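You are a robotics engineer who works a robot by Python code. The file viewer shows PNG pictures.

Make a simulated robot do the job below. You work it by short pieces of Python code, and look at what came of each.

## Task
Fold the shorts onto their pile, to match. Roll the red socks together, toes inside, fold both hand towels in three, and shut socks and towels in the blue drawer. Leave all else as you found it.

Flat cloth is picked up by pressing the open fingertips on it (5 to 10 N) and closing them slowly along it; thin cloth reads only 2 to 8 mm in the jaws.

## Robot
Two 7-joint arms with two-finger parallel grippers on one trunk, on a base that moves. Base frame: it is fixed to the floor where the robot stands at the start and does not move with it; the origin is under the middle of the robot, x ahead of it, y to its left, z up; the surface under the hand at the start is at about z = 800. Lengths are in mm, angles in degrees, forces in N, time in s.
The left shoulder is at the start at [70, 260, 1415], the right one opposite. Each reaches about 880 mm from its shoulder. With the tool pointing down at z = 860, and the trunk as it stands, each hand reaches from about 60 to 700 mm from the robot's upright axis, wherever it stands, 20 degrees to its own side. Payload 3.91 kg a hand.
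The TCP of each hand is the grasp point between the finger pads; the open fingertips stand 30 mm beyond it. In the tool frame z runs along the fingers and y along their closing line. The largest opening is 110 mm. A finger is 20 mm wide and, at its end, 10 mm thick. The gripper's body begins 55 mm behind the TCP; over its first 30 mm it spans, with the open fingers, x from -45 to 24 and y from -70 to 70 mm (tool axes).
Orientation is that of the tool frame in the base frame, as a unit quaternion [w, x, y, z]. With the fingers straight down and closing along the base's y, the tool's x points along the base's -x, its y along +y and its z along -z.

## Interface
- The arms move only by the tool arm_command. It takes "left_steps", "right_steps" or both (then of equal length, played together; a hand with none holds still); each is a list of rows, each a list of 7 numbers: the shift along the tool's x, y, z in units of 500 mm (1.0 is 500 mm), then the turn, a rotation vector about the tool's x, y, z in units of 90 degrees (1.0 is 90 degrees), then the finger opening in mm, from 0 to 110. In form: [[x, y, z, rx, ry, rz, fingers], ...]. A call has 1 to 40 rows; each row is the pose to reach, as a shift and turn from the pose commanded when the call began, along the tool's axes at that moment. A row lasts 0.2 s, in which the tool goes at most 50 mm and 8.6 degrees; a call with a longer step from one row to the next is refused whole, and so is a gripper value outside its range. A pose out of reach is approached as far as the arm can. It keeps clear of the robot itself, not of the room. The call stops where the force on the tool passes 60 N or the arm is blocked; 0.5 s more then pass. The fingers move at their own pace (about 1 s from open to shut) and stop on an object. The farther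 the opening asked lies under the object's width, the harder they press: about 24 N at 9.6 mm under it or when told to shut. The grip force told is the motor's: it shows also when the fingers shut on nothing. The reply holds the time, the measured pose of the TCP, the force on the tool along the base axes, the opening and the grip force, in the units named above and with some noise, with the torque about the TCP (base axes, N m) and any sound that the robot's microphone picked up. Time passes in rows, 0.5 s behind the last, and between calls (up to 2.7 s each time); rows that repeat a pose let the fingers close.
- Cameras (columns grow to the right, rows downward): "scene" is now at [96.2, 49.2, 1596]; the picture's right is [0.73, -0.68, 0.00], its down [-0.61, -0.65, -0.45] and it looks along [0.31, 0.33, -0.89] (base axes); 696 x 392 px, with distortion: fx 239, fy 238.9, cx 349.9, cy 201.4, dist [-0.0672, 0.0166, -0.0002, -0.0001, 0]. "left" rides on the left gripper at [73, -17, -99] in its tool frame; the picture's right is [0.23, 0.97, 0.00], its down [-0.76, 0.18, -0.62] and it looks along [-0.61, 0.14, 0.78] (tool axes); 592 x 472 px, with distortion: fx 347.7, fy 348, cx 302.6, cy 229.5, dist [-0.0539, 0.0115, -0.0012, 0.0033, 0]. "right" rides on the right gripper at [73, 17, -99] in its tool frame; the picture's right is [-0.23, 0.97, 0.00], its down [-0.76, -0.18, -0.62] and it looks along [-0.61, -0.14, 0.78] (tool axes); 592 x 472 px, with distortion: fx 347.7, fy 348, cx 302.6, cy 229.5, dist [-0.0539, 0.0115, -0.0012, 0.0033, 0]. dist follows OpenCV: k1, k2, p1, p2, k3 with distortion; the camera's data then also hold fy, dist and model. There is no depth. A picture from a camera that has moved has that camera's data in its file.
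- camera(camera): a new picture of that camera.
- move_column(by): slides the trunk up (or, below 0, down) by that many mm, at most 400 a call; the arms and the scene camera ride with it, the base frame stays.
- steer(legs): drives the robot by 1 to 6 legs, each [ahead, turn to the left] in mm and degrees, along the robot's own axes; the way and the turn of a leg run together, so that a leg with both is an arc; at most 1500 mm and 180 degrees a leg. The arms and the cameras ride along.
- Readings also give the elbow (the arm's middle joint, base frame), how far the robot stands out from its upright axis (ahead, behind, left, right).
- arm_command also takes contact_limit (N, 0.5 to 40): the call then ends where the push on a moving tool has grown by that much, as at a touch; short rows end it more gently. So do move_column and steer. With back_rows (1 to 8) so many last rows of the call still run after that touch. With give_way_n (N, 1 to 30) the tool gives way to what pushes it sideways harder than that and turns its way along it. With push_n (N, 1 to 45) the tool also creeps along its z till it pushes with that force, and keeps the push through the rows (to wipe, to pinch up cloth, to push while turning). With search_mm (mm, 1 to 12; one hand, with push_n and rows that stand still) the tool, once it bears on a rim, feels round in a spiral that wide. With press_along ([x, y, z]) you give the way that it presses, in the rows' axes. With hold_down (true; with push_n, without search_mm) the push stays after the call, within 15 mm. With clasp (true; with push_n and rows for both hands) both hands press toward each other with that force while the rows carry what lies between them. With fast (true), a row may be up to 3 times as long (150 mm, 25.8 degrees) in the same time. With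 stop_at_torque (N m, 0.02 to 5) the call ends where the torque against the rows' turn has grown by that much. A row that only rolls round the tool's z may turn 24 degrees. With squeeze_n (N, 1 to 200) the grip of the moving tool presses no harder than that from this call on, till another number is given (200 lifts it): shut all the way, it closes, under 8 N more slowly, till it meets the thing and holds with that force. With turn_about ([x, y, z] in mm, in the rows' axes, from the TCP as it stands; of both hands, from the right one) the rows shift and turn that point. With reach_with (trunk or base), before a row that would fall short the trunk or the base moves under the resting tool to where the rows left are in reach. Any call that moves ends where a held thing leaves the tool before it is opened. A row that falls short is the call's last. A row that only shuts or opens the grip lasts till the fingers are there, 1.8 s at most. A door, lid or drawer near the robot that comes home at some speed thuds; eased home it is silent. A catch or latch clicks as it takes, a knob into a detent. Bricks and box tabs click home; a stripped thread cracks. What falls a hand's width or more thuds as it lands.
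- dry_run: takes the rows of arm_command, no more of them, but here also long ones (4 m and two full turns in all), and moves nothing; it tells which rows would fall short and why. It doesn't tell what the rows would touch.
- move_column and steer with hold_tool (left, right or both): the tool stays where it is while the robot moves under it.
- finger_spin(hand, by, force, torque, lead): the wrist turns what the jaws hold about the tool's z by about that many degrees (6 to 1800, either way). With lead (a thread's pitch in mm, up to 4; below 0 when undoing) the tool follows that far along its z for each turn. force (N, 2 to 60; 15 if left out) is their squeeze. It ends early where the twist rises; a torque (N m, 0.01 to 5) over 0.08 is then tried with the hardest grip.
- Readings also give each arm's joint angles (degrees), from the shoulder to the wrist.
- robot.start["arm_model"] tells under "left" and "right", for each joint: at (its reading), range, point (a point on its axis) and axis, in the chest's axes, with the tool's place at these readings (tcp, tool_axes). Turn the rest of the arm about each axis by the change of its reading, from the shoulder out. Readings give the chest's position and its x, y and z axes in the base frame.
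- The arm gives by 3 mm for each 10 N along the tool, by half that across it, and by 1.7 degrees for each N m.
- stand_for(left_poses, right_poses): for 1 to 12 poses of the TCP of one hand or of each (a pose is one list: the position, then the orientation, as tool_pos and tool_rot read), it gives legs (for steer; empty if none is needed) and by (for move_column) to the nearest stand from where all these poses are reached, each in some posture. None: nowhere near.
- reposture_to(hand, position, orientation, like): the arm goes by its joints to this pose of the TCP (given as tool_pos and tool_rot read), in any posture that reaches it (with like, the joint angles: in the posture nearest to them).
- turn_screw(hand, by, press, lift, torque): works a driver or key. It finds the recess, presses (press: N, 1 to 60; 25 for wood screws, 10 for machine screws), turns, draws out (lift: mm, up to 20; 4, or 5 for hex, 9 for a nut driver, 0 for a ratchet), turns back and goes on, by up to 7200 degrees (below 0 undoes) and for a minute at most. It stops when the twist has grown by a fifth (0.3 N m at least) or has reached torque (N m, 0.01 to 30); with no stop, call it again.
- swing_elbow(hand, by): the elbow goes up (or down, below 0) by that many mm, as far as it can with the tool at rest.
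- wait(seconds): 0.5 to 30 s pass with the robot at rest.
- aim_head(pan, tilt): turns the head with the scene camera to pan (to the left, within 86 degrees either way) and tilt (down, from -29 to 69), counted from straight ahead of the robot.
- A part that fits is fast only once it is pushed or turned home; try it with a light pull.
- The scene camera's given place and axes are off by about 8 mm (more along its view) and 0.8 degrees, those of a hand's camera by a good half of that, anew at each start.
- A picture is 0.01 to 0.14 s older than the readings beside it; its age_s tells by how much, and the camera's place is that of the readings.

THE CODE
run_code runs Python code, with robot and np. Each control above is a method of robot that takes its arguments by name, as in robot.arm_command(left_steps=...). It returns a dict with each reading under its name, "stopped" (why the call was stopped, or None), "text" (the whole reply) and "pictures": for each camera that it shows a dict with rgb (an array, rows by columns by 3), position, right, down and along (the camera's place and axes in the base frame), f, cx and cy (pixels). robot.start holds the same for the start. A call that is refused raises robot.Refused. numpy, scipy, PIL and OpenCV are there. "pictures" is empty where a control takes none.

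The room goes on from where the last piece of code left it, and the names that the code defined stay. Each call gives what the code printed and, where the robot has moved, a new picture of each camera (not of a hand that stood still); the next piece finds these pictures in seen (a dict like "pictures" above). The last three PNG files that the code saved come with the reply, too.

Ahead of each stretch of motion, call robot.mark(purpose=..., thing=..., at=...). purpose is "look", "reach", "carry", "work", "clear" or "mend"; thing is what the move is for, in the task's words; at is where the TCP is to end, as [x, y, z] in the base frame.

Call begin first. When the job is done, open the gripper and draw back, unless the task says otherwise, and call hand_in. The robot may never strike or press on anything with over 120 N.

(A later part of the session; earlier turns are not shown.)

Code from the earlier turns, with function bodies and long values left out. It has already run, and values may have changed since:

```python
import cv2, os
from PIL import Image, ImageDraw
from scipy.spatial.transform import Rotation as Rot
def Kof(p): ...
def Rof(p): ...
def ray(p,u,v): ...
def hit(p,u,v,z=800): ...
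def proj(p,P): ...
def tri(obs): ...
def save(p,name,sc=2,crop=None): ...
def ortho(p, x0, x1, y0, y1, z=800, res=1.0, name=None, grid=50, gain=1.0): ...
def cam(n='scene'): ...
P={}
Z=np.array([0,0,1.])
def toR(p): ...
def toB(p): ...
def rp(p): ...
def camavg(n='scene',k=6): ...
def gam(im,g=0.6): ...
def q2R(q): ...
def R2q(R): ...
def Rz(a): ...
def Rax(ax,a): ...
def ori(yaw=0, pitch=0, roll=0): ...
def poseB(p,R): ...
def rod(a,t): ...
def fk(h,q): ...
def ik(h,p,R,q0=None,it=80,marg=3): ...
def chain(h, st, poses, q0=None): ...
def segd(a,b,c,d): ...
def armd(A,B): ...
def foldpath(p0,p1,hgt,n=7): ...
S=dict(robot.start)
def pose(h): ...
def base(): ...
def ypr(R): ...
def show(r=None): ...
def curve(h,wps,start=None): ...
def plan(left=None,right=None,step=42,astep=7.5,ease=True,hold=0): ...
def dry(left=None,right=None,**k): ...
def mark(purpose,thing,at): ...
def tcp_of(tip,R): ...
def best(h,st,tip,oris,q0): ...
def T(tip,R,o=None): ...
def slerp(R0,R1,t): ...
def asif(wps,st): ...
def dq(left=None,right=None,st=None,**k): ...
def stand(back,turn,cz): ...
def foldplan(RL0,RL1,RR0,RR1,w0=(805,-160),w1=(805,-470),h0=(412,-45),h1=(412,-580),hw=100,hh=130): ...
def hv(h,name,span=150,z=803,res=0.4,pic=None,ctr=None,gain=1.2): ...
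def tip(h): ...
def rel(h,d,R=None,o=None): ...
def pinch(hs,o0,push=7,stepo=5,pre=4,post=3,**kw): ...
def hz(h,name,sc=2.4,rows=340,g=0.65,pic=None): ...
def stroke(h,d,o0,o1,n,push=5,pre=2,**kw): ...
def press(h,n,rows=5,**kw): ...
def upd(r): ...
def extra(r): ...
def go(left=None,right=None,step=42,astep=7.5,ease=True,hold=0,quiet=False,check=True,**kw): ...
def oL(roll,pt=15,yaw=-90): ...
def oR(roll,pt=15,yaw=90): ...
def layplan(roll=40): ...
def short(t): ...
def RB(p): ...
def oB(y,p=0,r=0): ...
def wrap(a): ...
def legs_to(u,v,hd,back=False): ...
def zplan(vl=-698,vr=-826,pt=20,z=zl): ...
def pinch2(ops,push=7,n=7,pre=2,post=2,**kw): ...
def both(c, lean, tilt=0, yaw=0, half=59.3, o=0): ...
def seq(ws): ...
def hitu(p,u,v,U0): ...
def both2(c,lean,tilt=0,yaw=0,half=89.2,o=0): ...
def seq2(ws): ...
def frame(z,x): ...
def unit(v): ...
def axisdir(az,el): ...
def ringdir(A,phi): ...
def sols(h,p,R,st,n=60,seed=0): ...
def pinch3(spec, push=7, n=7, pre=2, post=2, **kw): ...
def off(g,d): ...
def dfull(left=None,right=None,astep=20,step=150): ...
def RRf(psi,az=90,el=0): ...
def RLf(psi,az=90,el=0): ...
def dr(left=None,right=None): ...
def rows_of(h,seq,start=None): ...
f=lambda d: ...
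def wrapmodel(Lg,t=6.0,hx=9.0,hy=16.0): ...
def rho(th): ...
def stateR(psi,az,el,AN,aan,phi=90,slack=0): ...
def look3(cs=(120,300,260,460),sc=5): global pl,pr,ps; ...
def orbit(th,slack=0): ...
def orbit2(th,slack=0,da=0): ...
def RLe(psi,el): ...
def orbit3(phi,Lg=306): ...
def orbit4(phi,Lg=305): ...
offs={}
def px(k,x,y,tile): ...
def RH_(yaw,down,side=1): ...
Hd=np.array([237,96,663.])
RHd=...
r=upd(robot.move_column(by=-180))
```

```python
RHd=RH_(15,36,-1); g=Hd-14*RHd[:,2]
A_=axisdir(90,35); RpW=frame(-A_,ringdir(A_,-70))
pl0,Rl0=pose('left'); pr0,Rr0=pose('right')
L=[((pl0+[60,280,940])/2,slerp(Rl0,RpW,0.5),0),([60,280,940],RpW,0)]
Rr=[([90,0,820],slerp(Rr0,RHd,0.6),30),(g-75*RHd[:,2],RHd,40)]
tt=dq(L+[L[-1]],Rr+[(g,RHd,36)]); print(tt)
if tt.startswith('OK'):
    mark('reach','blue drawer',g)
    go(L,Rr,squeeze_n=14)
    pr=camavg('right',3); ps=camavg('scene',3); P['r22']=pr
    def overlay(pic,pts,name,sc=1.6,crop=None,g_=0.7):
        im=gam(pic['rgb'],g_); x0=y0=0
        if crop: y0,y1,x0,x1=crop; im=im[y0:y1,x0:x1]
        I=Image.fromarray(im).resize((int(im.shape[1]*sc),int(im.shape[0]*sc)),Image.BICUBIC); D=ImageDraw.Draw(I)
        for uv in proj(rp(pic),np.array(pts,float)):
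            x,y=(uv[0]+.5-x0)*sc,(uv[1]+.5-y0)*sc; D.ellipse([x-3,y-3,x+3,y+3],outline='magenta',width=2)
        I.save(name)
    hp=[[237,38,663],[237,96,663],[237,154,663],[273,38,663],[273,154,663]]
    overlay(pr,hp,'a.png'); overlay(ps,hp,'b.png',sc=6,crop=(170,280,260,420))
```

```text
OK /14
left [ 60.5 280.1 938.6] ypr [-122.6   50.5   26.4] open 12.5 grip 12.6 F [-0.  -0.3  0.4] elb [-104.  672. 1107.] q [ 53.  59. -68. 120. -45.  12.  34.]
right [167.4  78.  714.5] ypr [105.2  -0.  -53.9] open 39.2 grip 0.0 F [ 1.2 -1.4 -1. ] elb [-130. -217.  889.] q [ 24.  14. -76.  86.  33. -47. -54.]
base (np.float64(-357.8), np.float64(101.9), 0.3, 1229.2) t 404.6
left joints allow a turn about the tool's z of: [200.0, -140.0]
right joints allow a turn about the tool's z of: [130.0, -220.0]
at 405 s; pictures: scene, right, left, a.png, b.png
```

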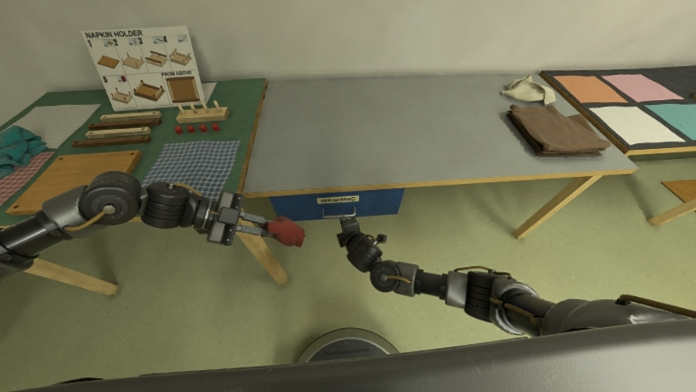

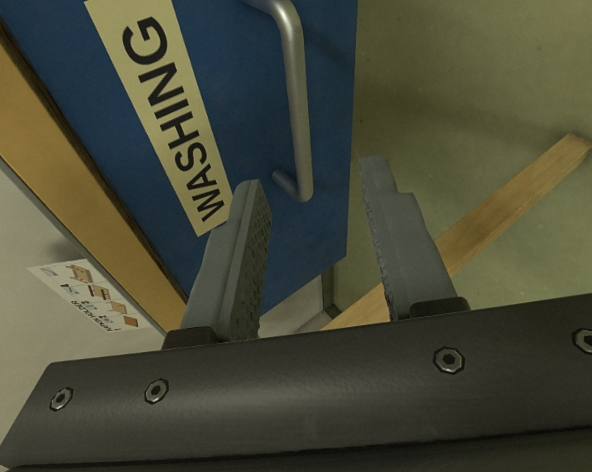

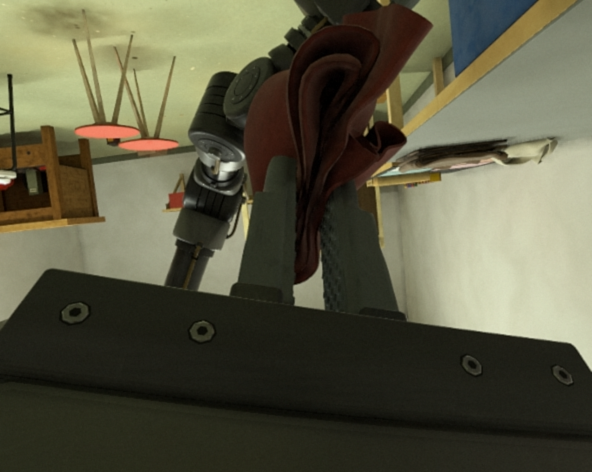

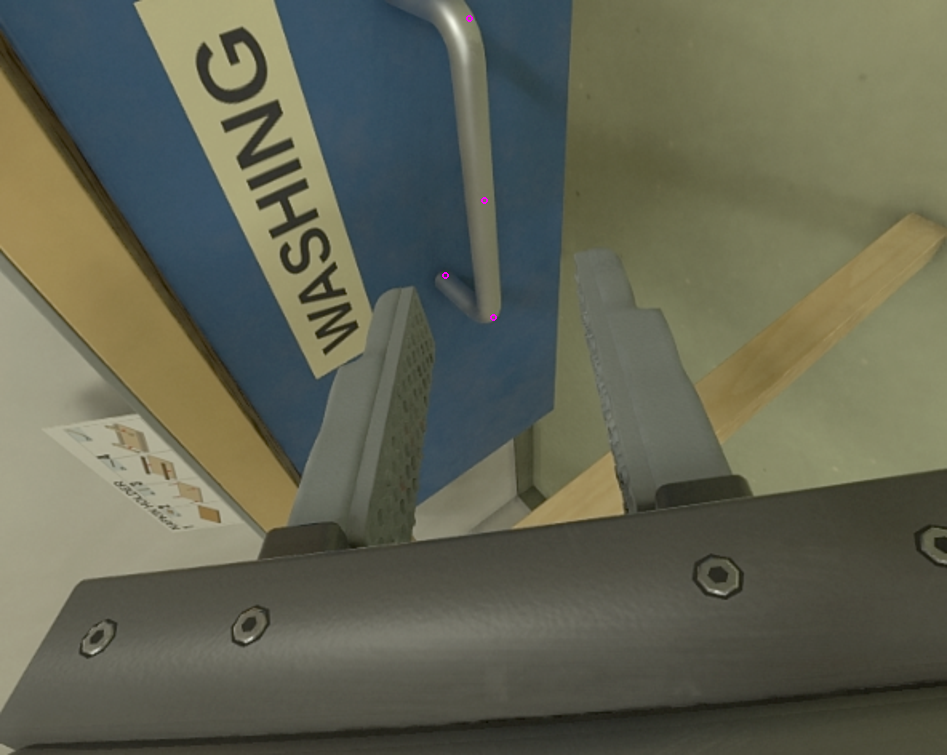

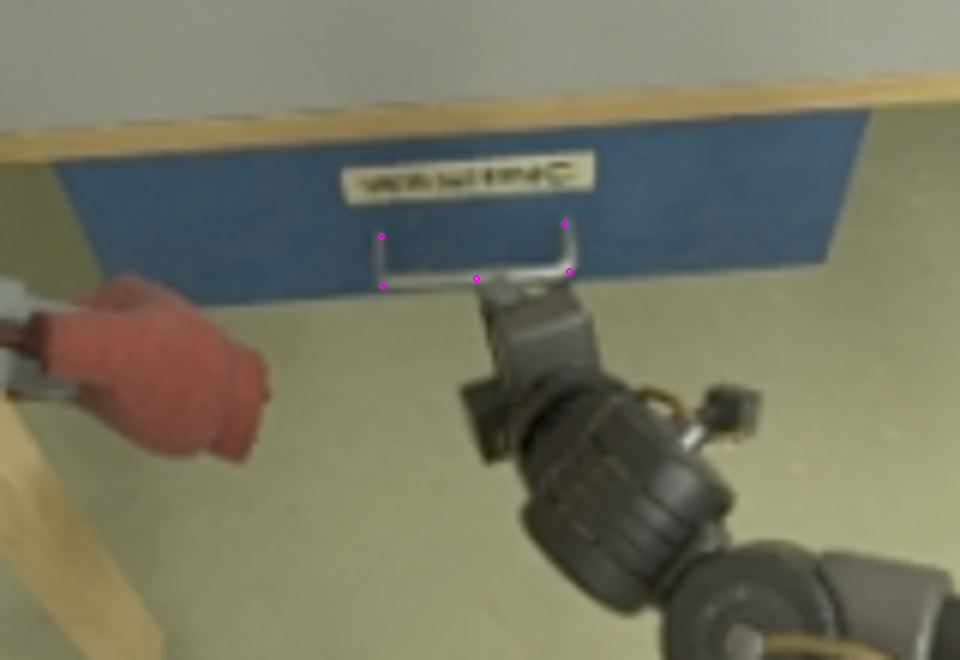

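```python
RHd=frame(axisdir(15,-36),[0,-1,0]); g=Hd+[1,0,3]-14*RHd[:,2]
go(None,[(g-25*RHd[:,2],RHd,38),(g,RHd,32)],step=22,quiet=True,squeeze_n=200)
r=upd(robot.arm_command(right_steps=rows_of('right',[(g,RHd,0)]*2))); S['right_cmd_open']=0; show(r)
if 5<S['right_opening']<16:
    p0,R0_=pose('right'); mark('work','blue drawer',p0+[-210,0,0])
    ds=[3,8,16,28,44,62,82,104,126,148,168,185,198,206,210]
    r=upd(robot.arm_command(right_steps=rows_of('right',[(p0+[-d,0,0],R0_,0) for d in ds]),give_way_n=8)); show(r)
ps=camavg('scene',3); save(gam(ps['rgb'],0.7)[150:350,220:480],'a.png',4)
```

```text
left [ 60.4 280.4 938.6] ypr [-122.5   50.5   26.5] open 12.5 grip 12.8 F [-0.1  0.   0.6] elb [-104.  672. 1107.] q [ 53.  59. -68. 120. -45.  12.  34.]
right [228.8  93.3 676.8] ypr [100.    7.2 -54. ] open 9.7 grip 24.2 F [ 4.8 -0.3  4. ] elb [-111. -164.  894.] q [ 26.   5. -68.  65.  22. -35. -41.]
base (np.float64(-357.7), np.float64(101.9), 0.3, 1229.4) t 407.2
right joints allow a turn about the tool's z of: [80.0, -230.0]
left [ 61.  280.4 938.1] ypr [-122.5   50.6   26.3] open 12.5 grip 12.7 F [-0.1 -0.2  0.4] elb [-104.  672. 1107.] q [ 53.  59. -68. 120. -45.  12.  34.]
right [ 21.6  93.7 676.8] ypr [ 99.9   6.9 -54.2] open 9.8 grip 23.7 F [10.2  0.   1.4] elb [-235. -199.  856.] q [  7.  11. -83.  90.  58. -38. -65.]
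base (np.float64(-357.7), np.float64(101.9), 0.3, 1229.2) t 410.9
right joints allow a turn about the tool's z of: [190.0, -150.0]
at 411 s; pictures: scene, right, a.png
```

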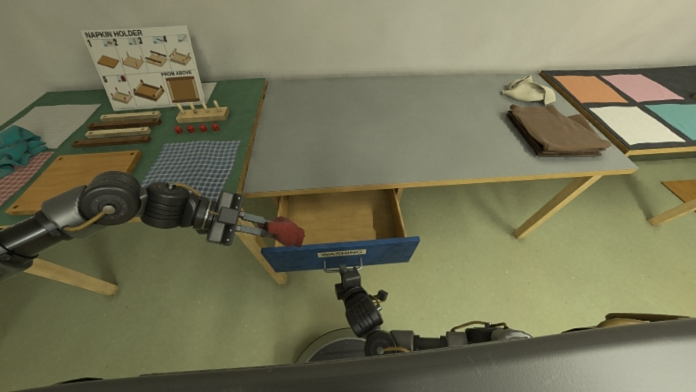

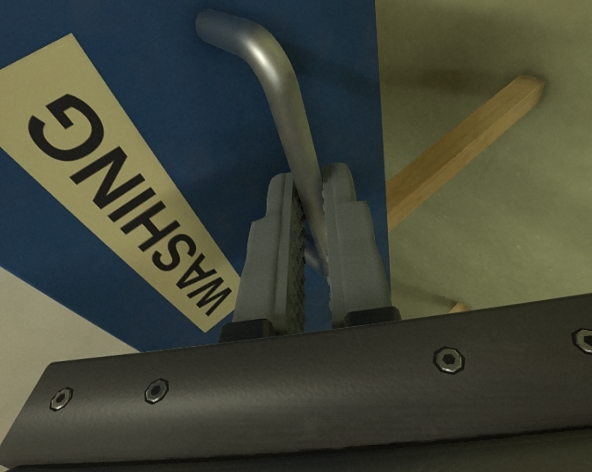

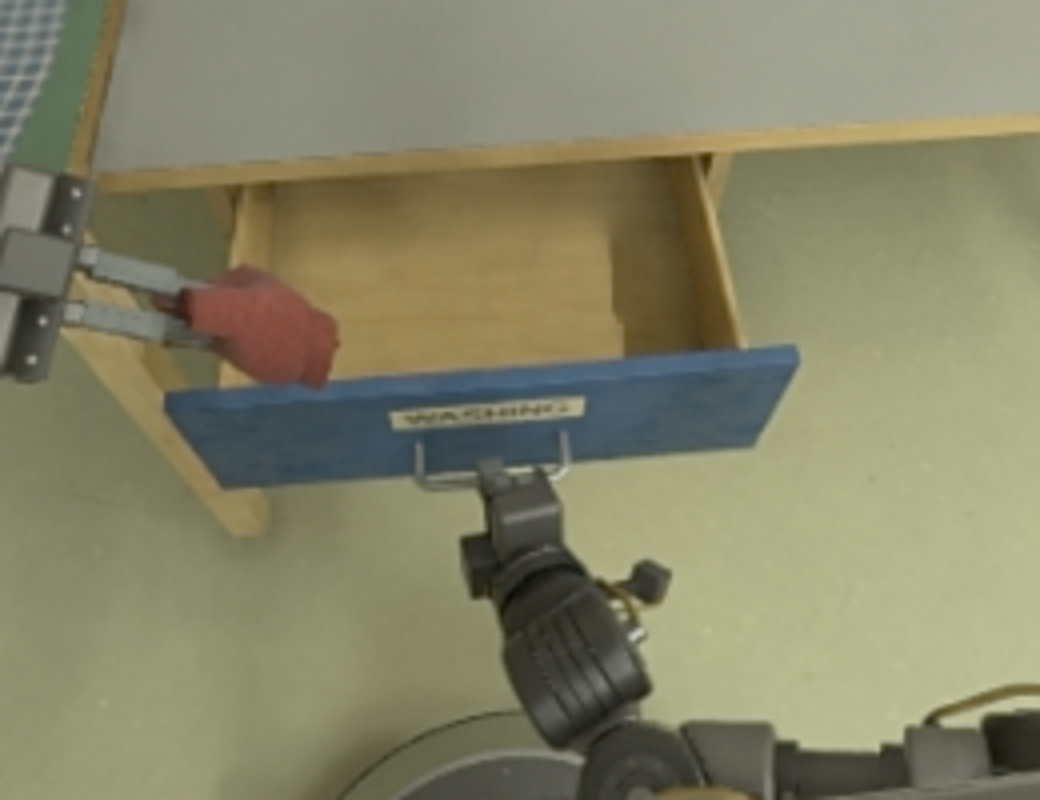

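```python
p0,R0_=pose('right'); mark('work','blue drawer',p0+[-120,0,0])
print(dq(None,[(p0+[-125,0,0],R0_,0)]))
ds=list(range(10,121,10))
r=upd(robot.arm_command(right_steps=rows_of('right',[(p0+[-d,0,0],R0_,0) for d in ds]),contact_limit=9)); show(r)
ps=camavg('scene',4); P['s23']=ps; save(gam(ps['rgb'],0.7)[150:350,220:480],'a.png',4)
```

```text
OK /4
left [ 60.8 280.9 938.5] ypr [-122.5   50.6   26.3] open 12.5 grip 12.7 F [ 0.1 -0.4  0.9] elb [-104.  673. 1107.] q [ 53.  59. -68. 120. -45.  12.  34.]
right [-98.3  93.9 676.8] ypr [100.    7.  -54.1] open 9.8 grip 23.9 F [ 9.7  2.4 -1.6] elb [-328. -197.  854.] q [ -6.  11. -87.  95.  70. -28. -76.]
base (np.float64(-357.7), np.float64(101.9), 0.3, 1229.5) t 416.5
right joints allow a turn about the tool's z of: [240.0, -100.0]
at 417 s; pictures: scene, right, a.png
```

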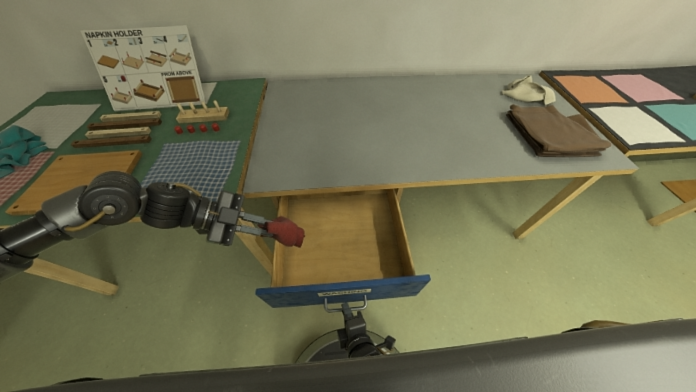

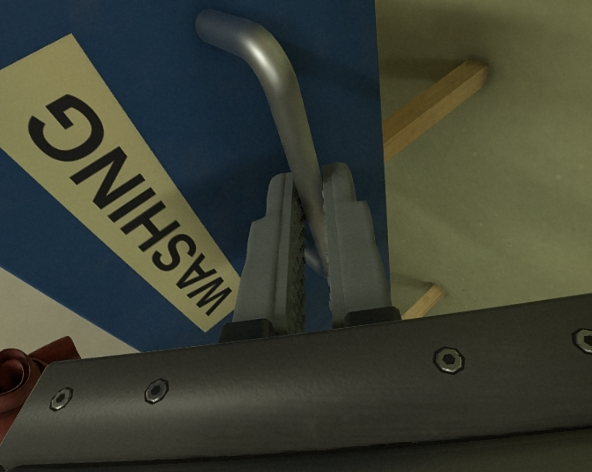

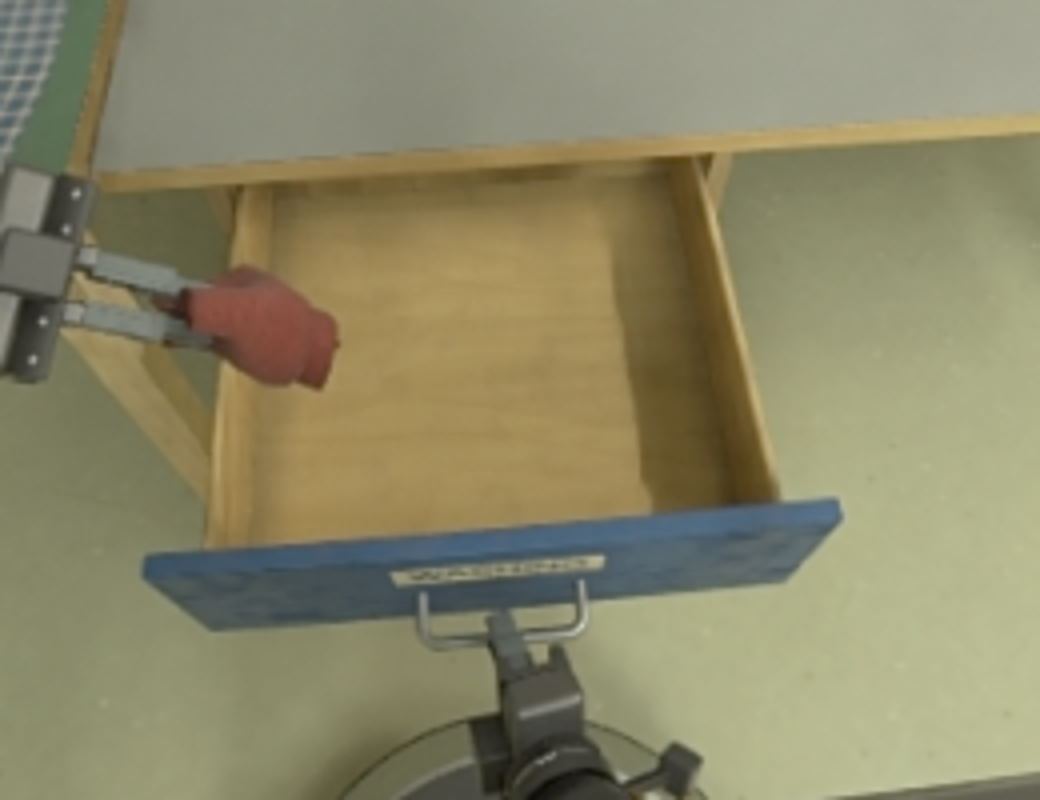

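```python
s=rp(ps)
def q4(x,y): return (x/4+220-.5,y/4+150-.5)
for nm,(x,y) in {'TL':(143,575),'TR':(842,520),'BL':(210,630),'BR':(785,580)}.items(): print(nm,hitu(s,*q4(x,y),-54))
for z in(580,600,620):
    print('floor',z,[hit(s,*q4(x,y),z).round() for x,y in((272,200),(252,540),(668,178),(735,503))])
for z in(700,720,740,760):
    print('top',z,[hit(s,*q4(x,y),z).round() for x,y in((247,190),(212,545),(692,160),(772,500))])
r_=rp(cam('right')); print([hitu(r_,x,y,-54).round() for x,y in((376,5),(386,250),(0,265),(140,350))])
ps6=camavg('scene',8); save(gam(ps6['rgb'],0.7)[60:190,480:650],'a.png',6)
```

```text
TL [-54.  328.8 783.3]
TR [ -54.  -139.7  767.5]
BL [-54.  332.6 608.7]
BR [ -54.  -138.8  601.2]
floor 580 [array([390., 313., 580.]), array([ 25., 310., 580.]), array([ 382., -119.,  580.]), array([  21., -116.,  580.])]
floor 600 [array([376., 308., 600.]), array([ 19., 305., 600.]), array([ 368., -114.,  600.]), array([  15., -111.,  600.])]
floor 620 [array([361., 303., 620.]), array([ 13., 300., 620.]), array([ 353., -109.,  620.]), array([   9., -106.,  620.])]
top 700 [array([316., 307., 700.]), array([-13., 310., 700.]), array([ 314., -115.,  700.]), array([ -15., -114.,  700.])]
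top 720 [array([301., 301., 720.]), array([-19., 304., 720.]), array([ 299., -109.,  720.]), array([ -21., -109.,  720.])]
top 740 [array([286., 295., 740.]), array([-25., 298., 740.]), array([ 284., -103.,  740.]), array([ -27., -103.,  740.])]
top 760 [array([271., 289., 760.]), array([-31., 292., 760.]), array([269., -97., 760.]), array([-33., -97., 760.])]
[array([-54.,  61., 589.]), array([-54., 245., 593.]), array([-54.,  69., 765.]), array([-54., 148., 764.])]
at 417 s; pictures: a.png
```

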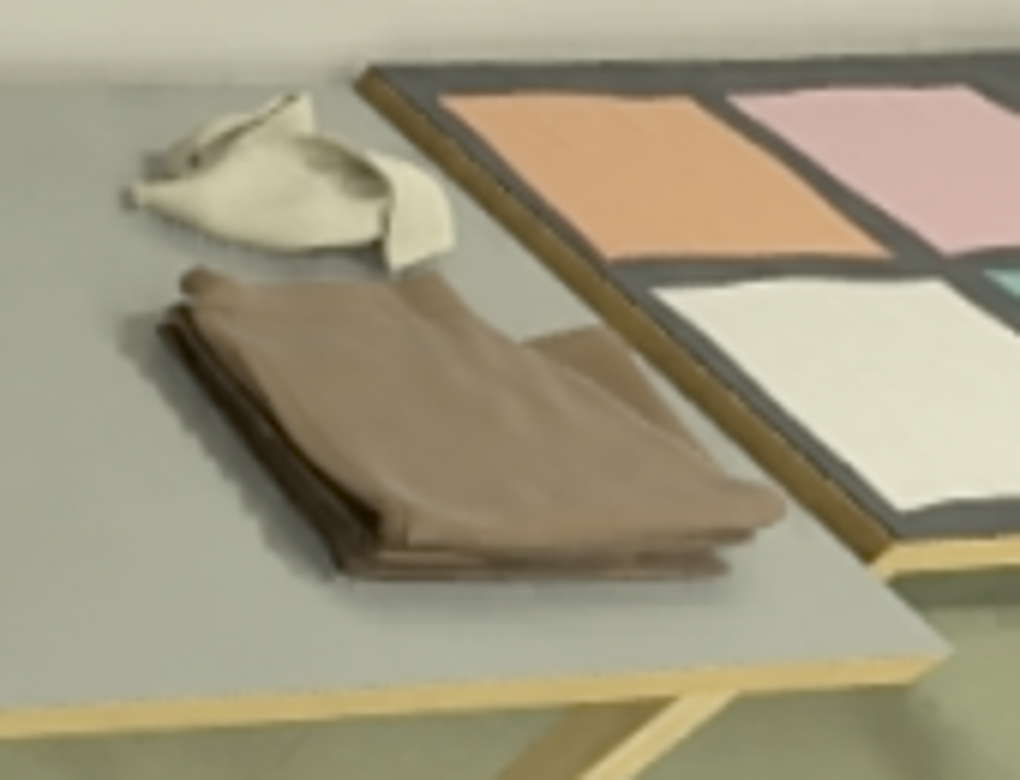

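```python
A_=axisdir(100,35); Rp=frame(-A_,ringdir(A_,-140)); tp=np.array([178,35,668.])
pl0,Rl0=pose('left'); pr0,Rr0=pose('right')
RN=ori(15,40,0)
L=[(pl0+[20,-25,-15],slerp(Rl0,Rp,0.15),0),T([130,150,830],slerp(Rl0,Rp,0.6),0),T(tp+[-6,15,60],Rp,0),T(tp,Rp,0)]
Rr=[(pr0-32*Rr0[:,2],Rr0,36),([-125,10,775],slerp(Rr0,RN,0.3),40),([-60,-120,850],slerp(Rr0,RN,0.8),50),([-20,-170,870],RN,55)]
tt=dq(L,Rr); print(tt)
out=chain('left',base(),[(w[0],w[1]) for w in L],S['left_joint angles'])
for q,e,pp in out: print(q.round(),pp.round().tolist())
```

```text
right hand : row 11, 12, 13, 14, 15 (row 11: joint 4 at its end (1 is at the shoulder); short by 27.0 mm and 6.0 degrees; the last pose is in reach with the trunk moved by 50.0 mm) /15
[ 53.  54. -68. 115. -45.  10.  44.] [[-289.0, 362.0, 1230.0], [-87.0, 650.0, 1088.0], [64.0, 472.0, 1080.0], [77.0, 413.0, 1030.0], [81.0, 256.0, 924.0]]
[ 47.  38. -69.  99. -41.   2.  68.] [[-289.0, 362.0, 1230.0], [-50.0, 571.0, 1021.0], [101.0, 395.0, 996.0], [110.0, 332.0, 952.0], [127.0, 175.0, 847.0]]
[ 42.  17. -69.  72. -37.  -0.  84.] [[-289.0, 362.0, 1230.0], [-33.0, 447.0, 963.0], [129.0, 290.0, 899.0], [140.0, 227.0, 854.0], [167.0, 74.0, 745.0]]
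[ 41.  10. -72.  53. -33.   8.  76.] [[-289.0, 362.0, 1230.0], [-32.0, 397.0, 953.0], [132.0, 268.0, 847.0], [147.0, 212.0, 794.0], [174.0, 59.0, 685.0]]
at 417 s; pictures: scene
```

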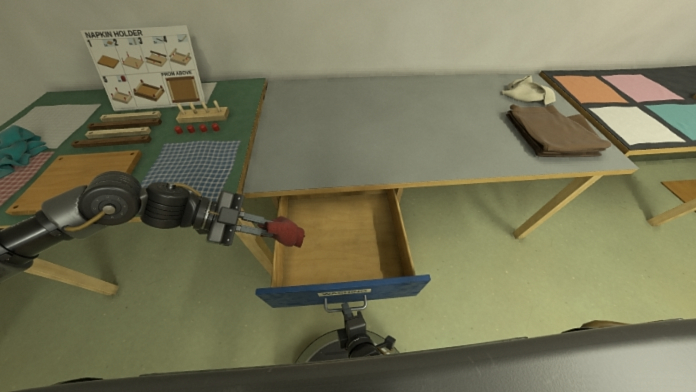

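```python
RN=ori(10,35,0)
Rr=[(pr0-32*Rr0[:,2],Rr0,36),([-128,10,722],slerp(Rr0,RN,0.25),40),([-115,-130,750],slerp(Rr0,RN,0.7),50),([-70,-235,775],RN,55)]
tt=dq(L,Rr); print(tt)
if tt.startswith('OK'):
    mark('carry','red socks',L[-1][0])
    r=upd(robot.arm_command(right_steps=rows_of('right',[(pr0+[4,0,0],Rr0,20),(pr0+[2,0,0],Rr0,32)]))); S['right_cmd_open']=32
    go(L,Rr,step=32,astep=7)
    ps=camavg('scene',3); save(gam(ps['rgb'],0.6)[170:310,260:440],'a.png',5.5); pl=camavg('left',2); save(gam(pl['rgb'],0.6),'b.png',1.6)
```

```text
OK /16
left [172.4  59.4 684.2] ypr [-16.4  31.8 -47.2] open 12.3 grip 12.1 F [-0.1 -0.1  0.8] elb [-31. 399. 951.] q [ 41.  10. -72.  54. -33.   8.  76.]
right [ -70.5 -236.3  774. ] ypr [ 9.9 34.9  0.3] open 54.8 grip 0.0 F [ 1.1 -0.7 -0.3] elb [-281. -502. 1072.] q [ -1.  70. -74. 134.  31. -50.  49.]
base (np.float64(-357.8), np.float64(101.9), 0.3, 1229.3) t 421.5
left joints allow a turn about the tool's z of: [310.0, -150.0]
right joints allow a turn about the tool's z of: [120.0, -220.0]
at 424 s; pictures: scene, right, left, a.png, b.png
```

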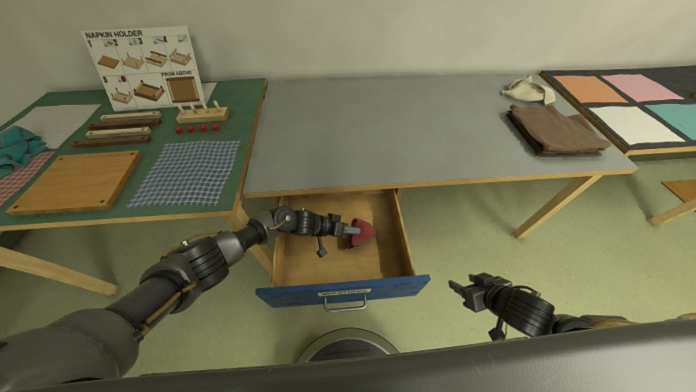

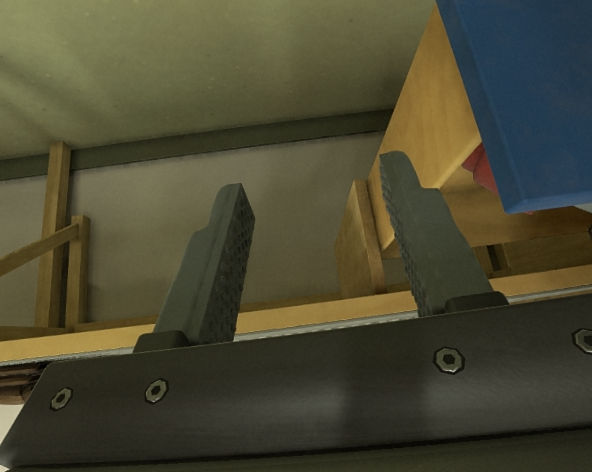

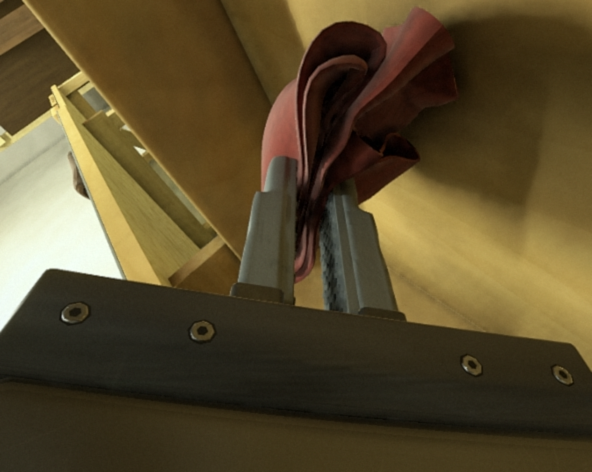

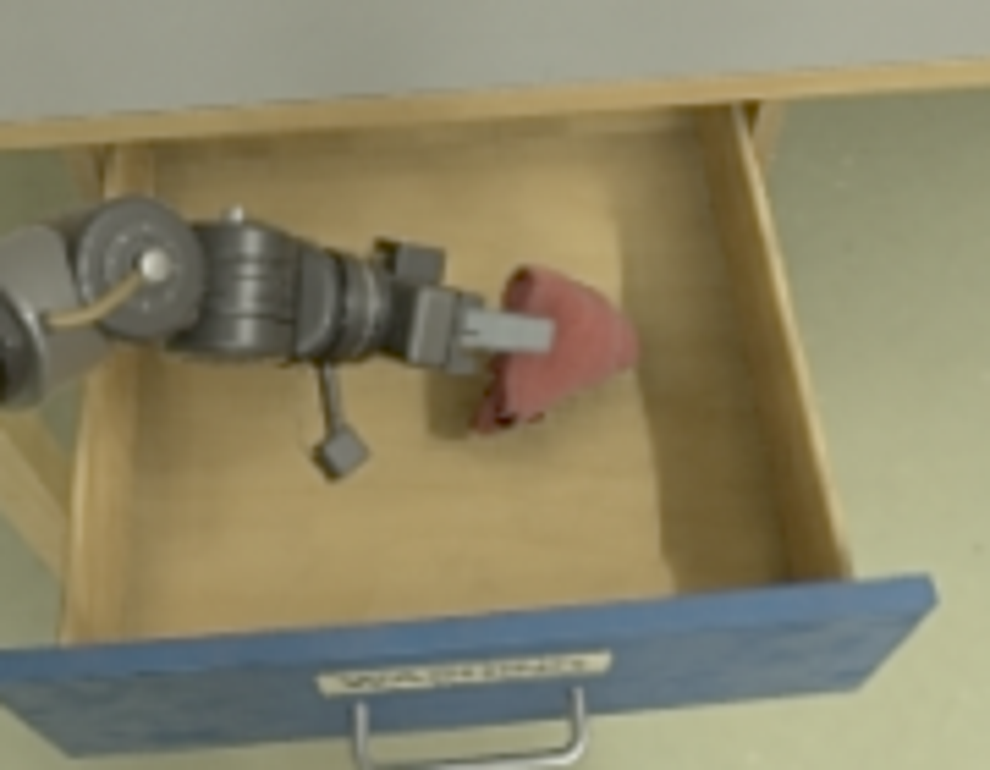

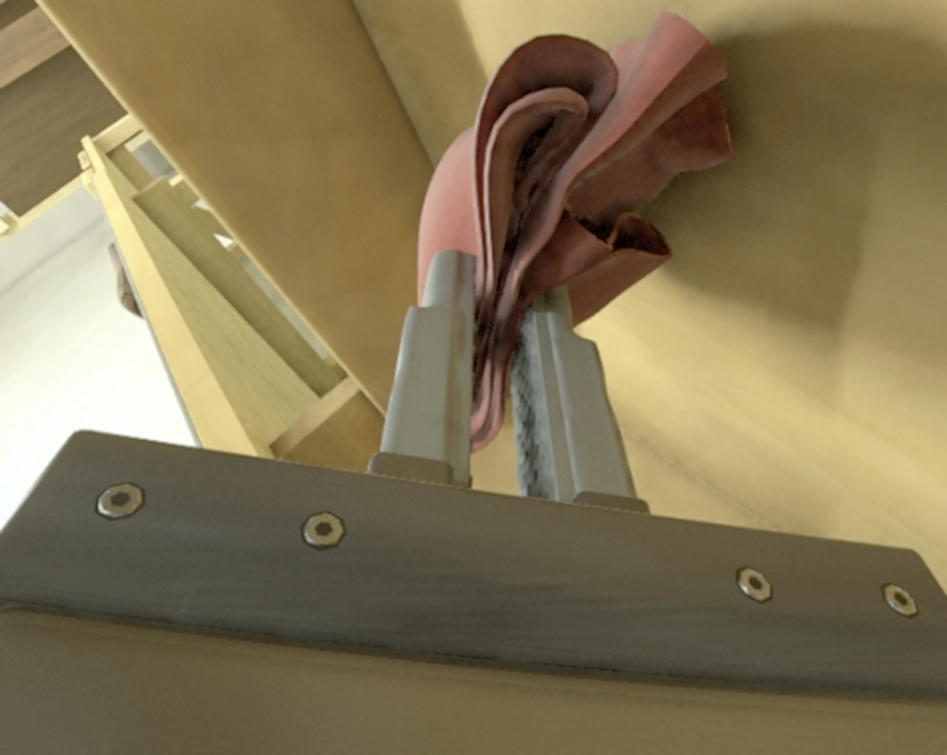

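```python
pl0,Rl0=pose('left'); mark('carry','red socks',pl0+[14,0,-20])
go([(pl0+[14,0,-20],Rl0,0)],step=8,ease=False,contact_limit=2.5)
print(tip('left'))
ps=camavg('scene',3); save(gam(ps['rgb'],0.6)[200:270,310:410],'a.png',9); pl=camavg('left',2); save(gam(pl['rgb'],0.6),'b.png',1.6)
```

```text
left [186.5  59.5 664.1] ypr [-16.3  31.8 -47.2] open 12.3 grip 11.8 F [0.  0.1 0.4] elb [-22. 368. 957.] q [ 43.   5. -74.  41. -32.  15.  73.]
right [ -70.3 -235.9  774.1] ypr [ 9.9 35.   0.4] open 54.8 grip 0.0 F [ 1.1 -0.8 -0.4] elb [-281. -502. 1072.] q [ -1.  70. -74. 134.  31. -50.  49.]
base (np.float64(-357.8), np.float64(101.9), 0.3, 1229.2) t 425.7
left joints allow a turn about the tool's z of: [310.0, -170.0]
[190.6  35.3 646.8]
at 426 s; pictures: scene, left, a.png, b.png
```

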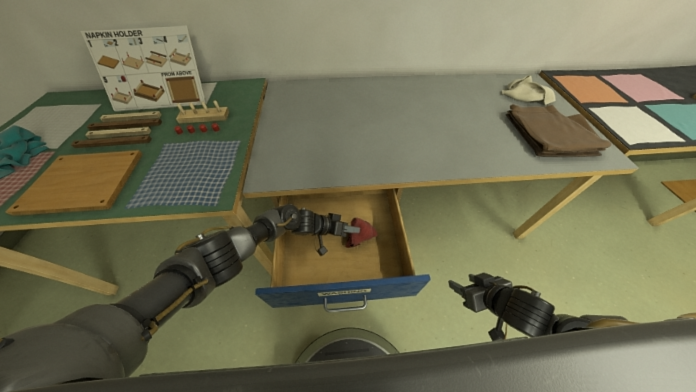

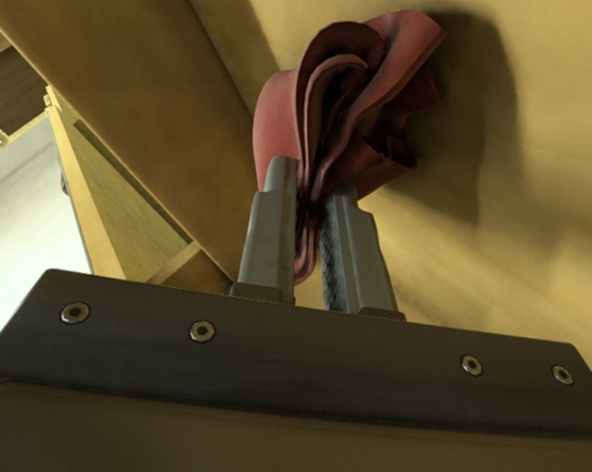

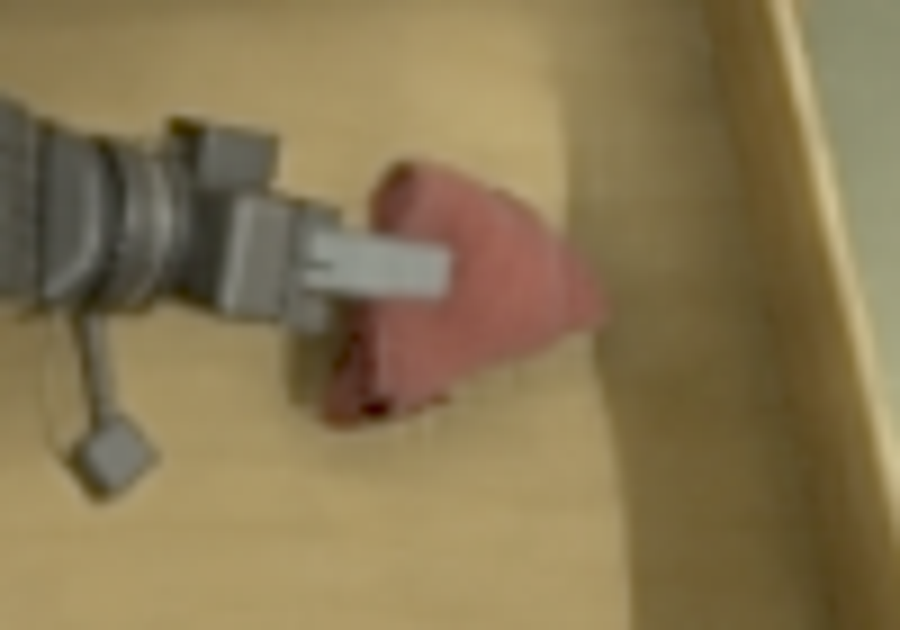

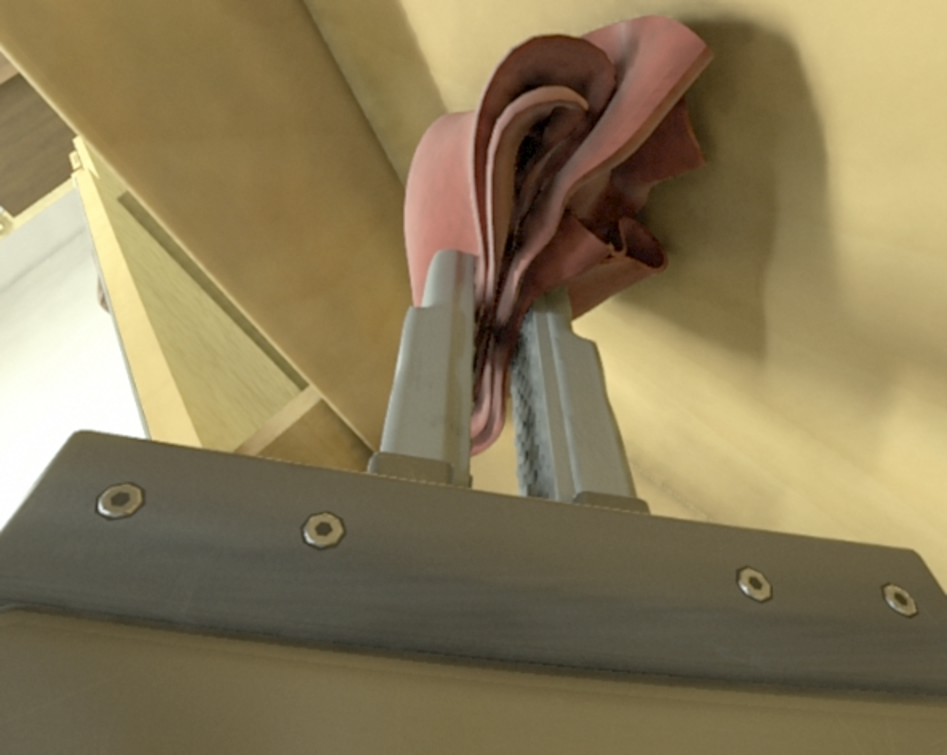

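```python
pl0,Rl0=pose('left'); up=Rl0[:,1]*np.sign(Rl0[2,1]); zb=-Rl0[:,2]
L=[(pl0+3*up,Rl0,24),(pl0+7*up+2*zb,Rl0,42),(pl0+10*up+10*zb,Rl0,58),(pl0+11*up+30*zb,Rl0,66),(pl0+14*up+60*zb,Rl0,68),(pl0+22*up+95*zb,Rl0,68)]
mark('clear','red socks',L[-1][0])
go(L,step=12,ease=False,squeeze_n=200)
ps=camavg('scene',6); save(gam(ps['rgb'],0.6)[200:270,310:410],'a.png',9); pl=camavg('left',2); save(gam(pl['rgb'],0.6)[0:330,130:530],'b.png',2.4)
```

```text
left [161.1 123.5 733. ] ypr [-16.1  31.7 -47. ] open 67.1 grip 0.0 F [0.4 0.2 0.5] elb [-45. 484. 963.] q [ 40.  23. -68.  74. -37.   2.  82.]
right [ -70.3 -235.8  774.1] ypr [ 9.9 35.   0.4] open 54.8 grip 0.1 F [ 1.1 -1.  -0.1] elb [-281. -502. 1072.] q [ -1.  70. -74. 134.  31. -50.  49.]
base (np.float64(-357.7), np.float64(101.9), 0.3, 1228.9) t 428.2
left joints allow a turn about the tool's z of: [300.0, -140.0]
at 428 s; pictures: scene, left, a.png, b.png
```

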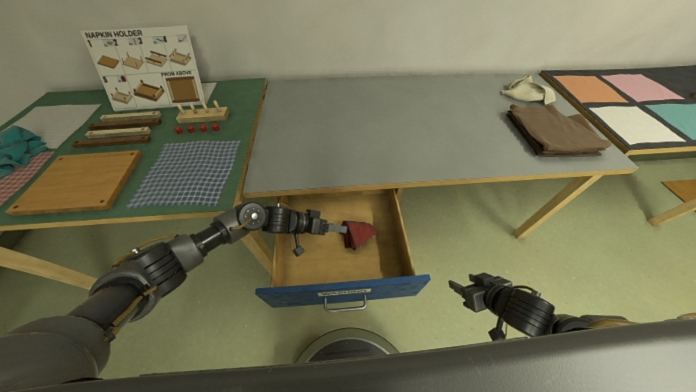

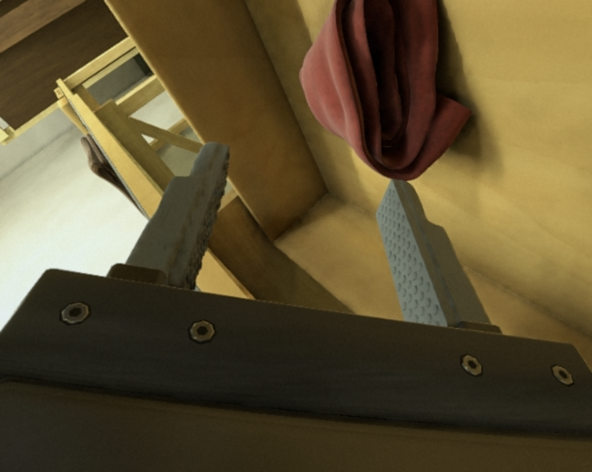

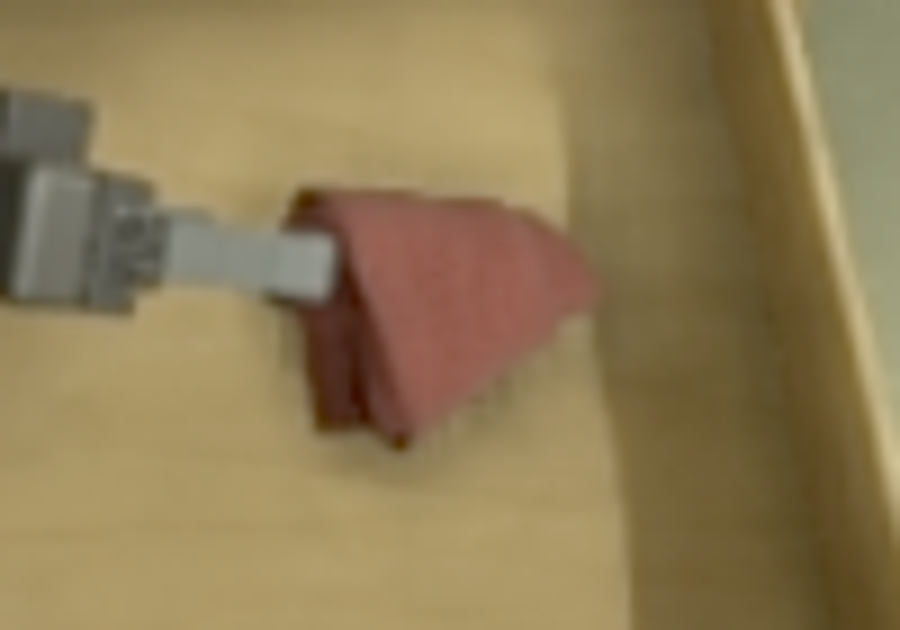

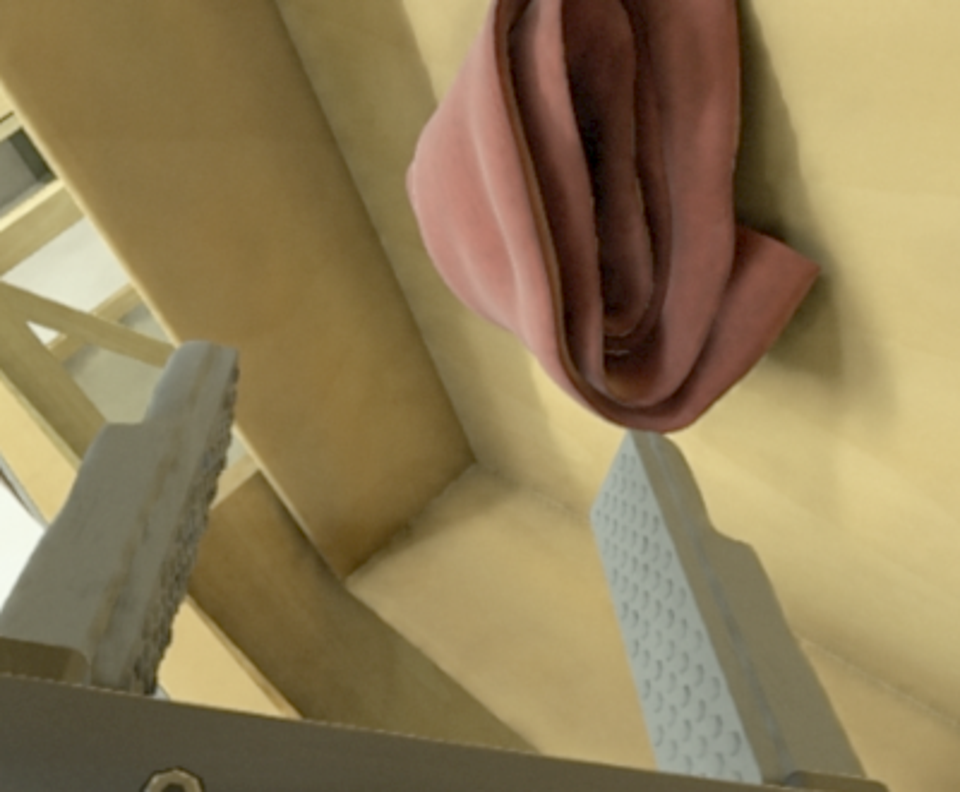

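```python
print(list(P))
ks=[k for k in P if k.startswith('s') and k[1:].isdigit() and int(k[1:])<=14]
for k in ks:
    p=rp(P[k]); a=np.array(p['along']); print(k,np.round(p['position']),round(np.degrees(np.arctan2(a[1],a[0]))),round(np.degrees(np.arcsin(-a[2]))))
ims=[]
for k in ks:
    im=gam(P[k]['rgb'],0.8).copy(); im=cv2.resize(im,(464,261),interpolation=cv2.INTER_AREA); cv2.putText(im,k,(5,20),0,0.7,(255,255,0),2); ims.append(im)
while len(ims)%3: ims.append(np.zeros_like(ims[0]))
Image.fromarray(np.vstack([np.hstack(ims[i:i+3]) for i in range(0,len(ims),3)])).save('a.png')
```

```text
['s0', 's1', 's2', 's3', 'r1', 's4', 's5', 's6', 's7', 's8', 's9', 'l9', 'r9', 's10', 's11', 's12', 's13', 's14', 's15', 's16', 'r16', 'l16', 'r17', 'l18', 'r18', 'l19', 's19', 'x', 's20', 's21', 'r22', 's23']
s0 [ 108.    8. 1596.] 24 63
s1 [ 123.  -52. 1614.] -23 50
s2 [ 100.   63. 1643.] 57 32
s3 [  24. -115. 1643.] -103 32
s4 [ 109.  -60. 1603.] -33 58
s5 [ 252. -195. 1603.] -28 58
s6 [ 262. -177. 1603.] -18 58
s7 [  82. -534. 1600.] -21 55
s8 [ 263. -177. 1599.] -18 58
s9 [ -61. -465. 1656.] 158 22
s10 [  63. -414. 1625.] 72 40
s11 [ 146. -575. 1603.] -13 55
s12 [ 256. -553. 1602.] -1 55
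s13 [  82. -533. 1601.] -21 55
s14 [ 167.  128. 1601.] 0 55
at 428 s; pictures: a.png
```

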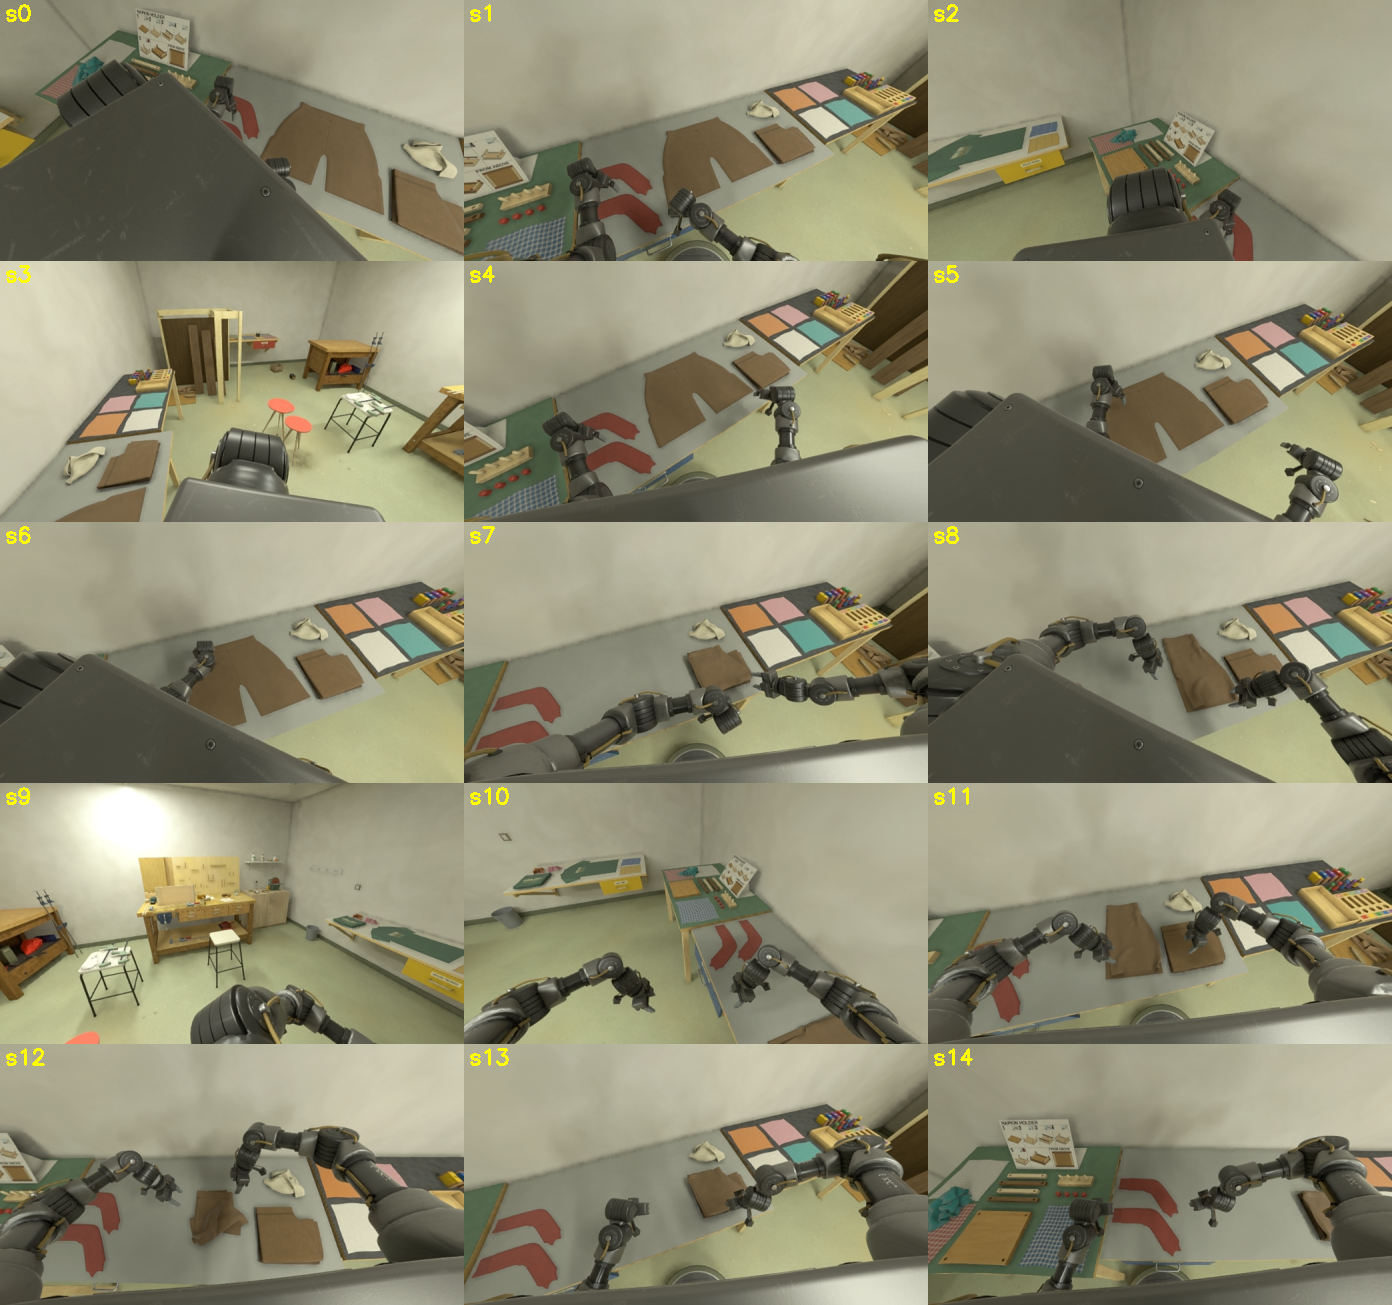

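```python
save(gam(P['s3']['rgb'],0.9)[90:150,320:440],'a.png',9)
save(gam(P['s2']['rgb'],0.8)[160:290,0:230],'b.png',5)
save(gam(P['s10']['rgb'],0.8)[95:175,50:290],'c.png',5)
```

```text
at 428 s; pictures: a.png, b.png, c.png
```

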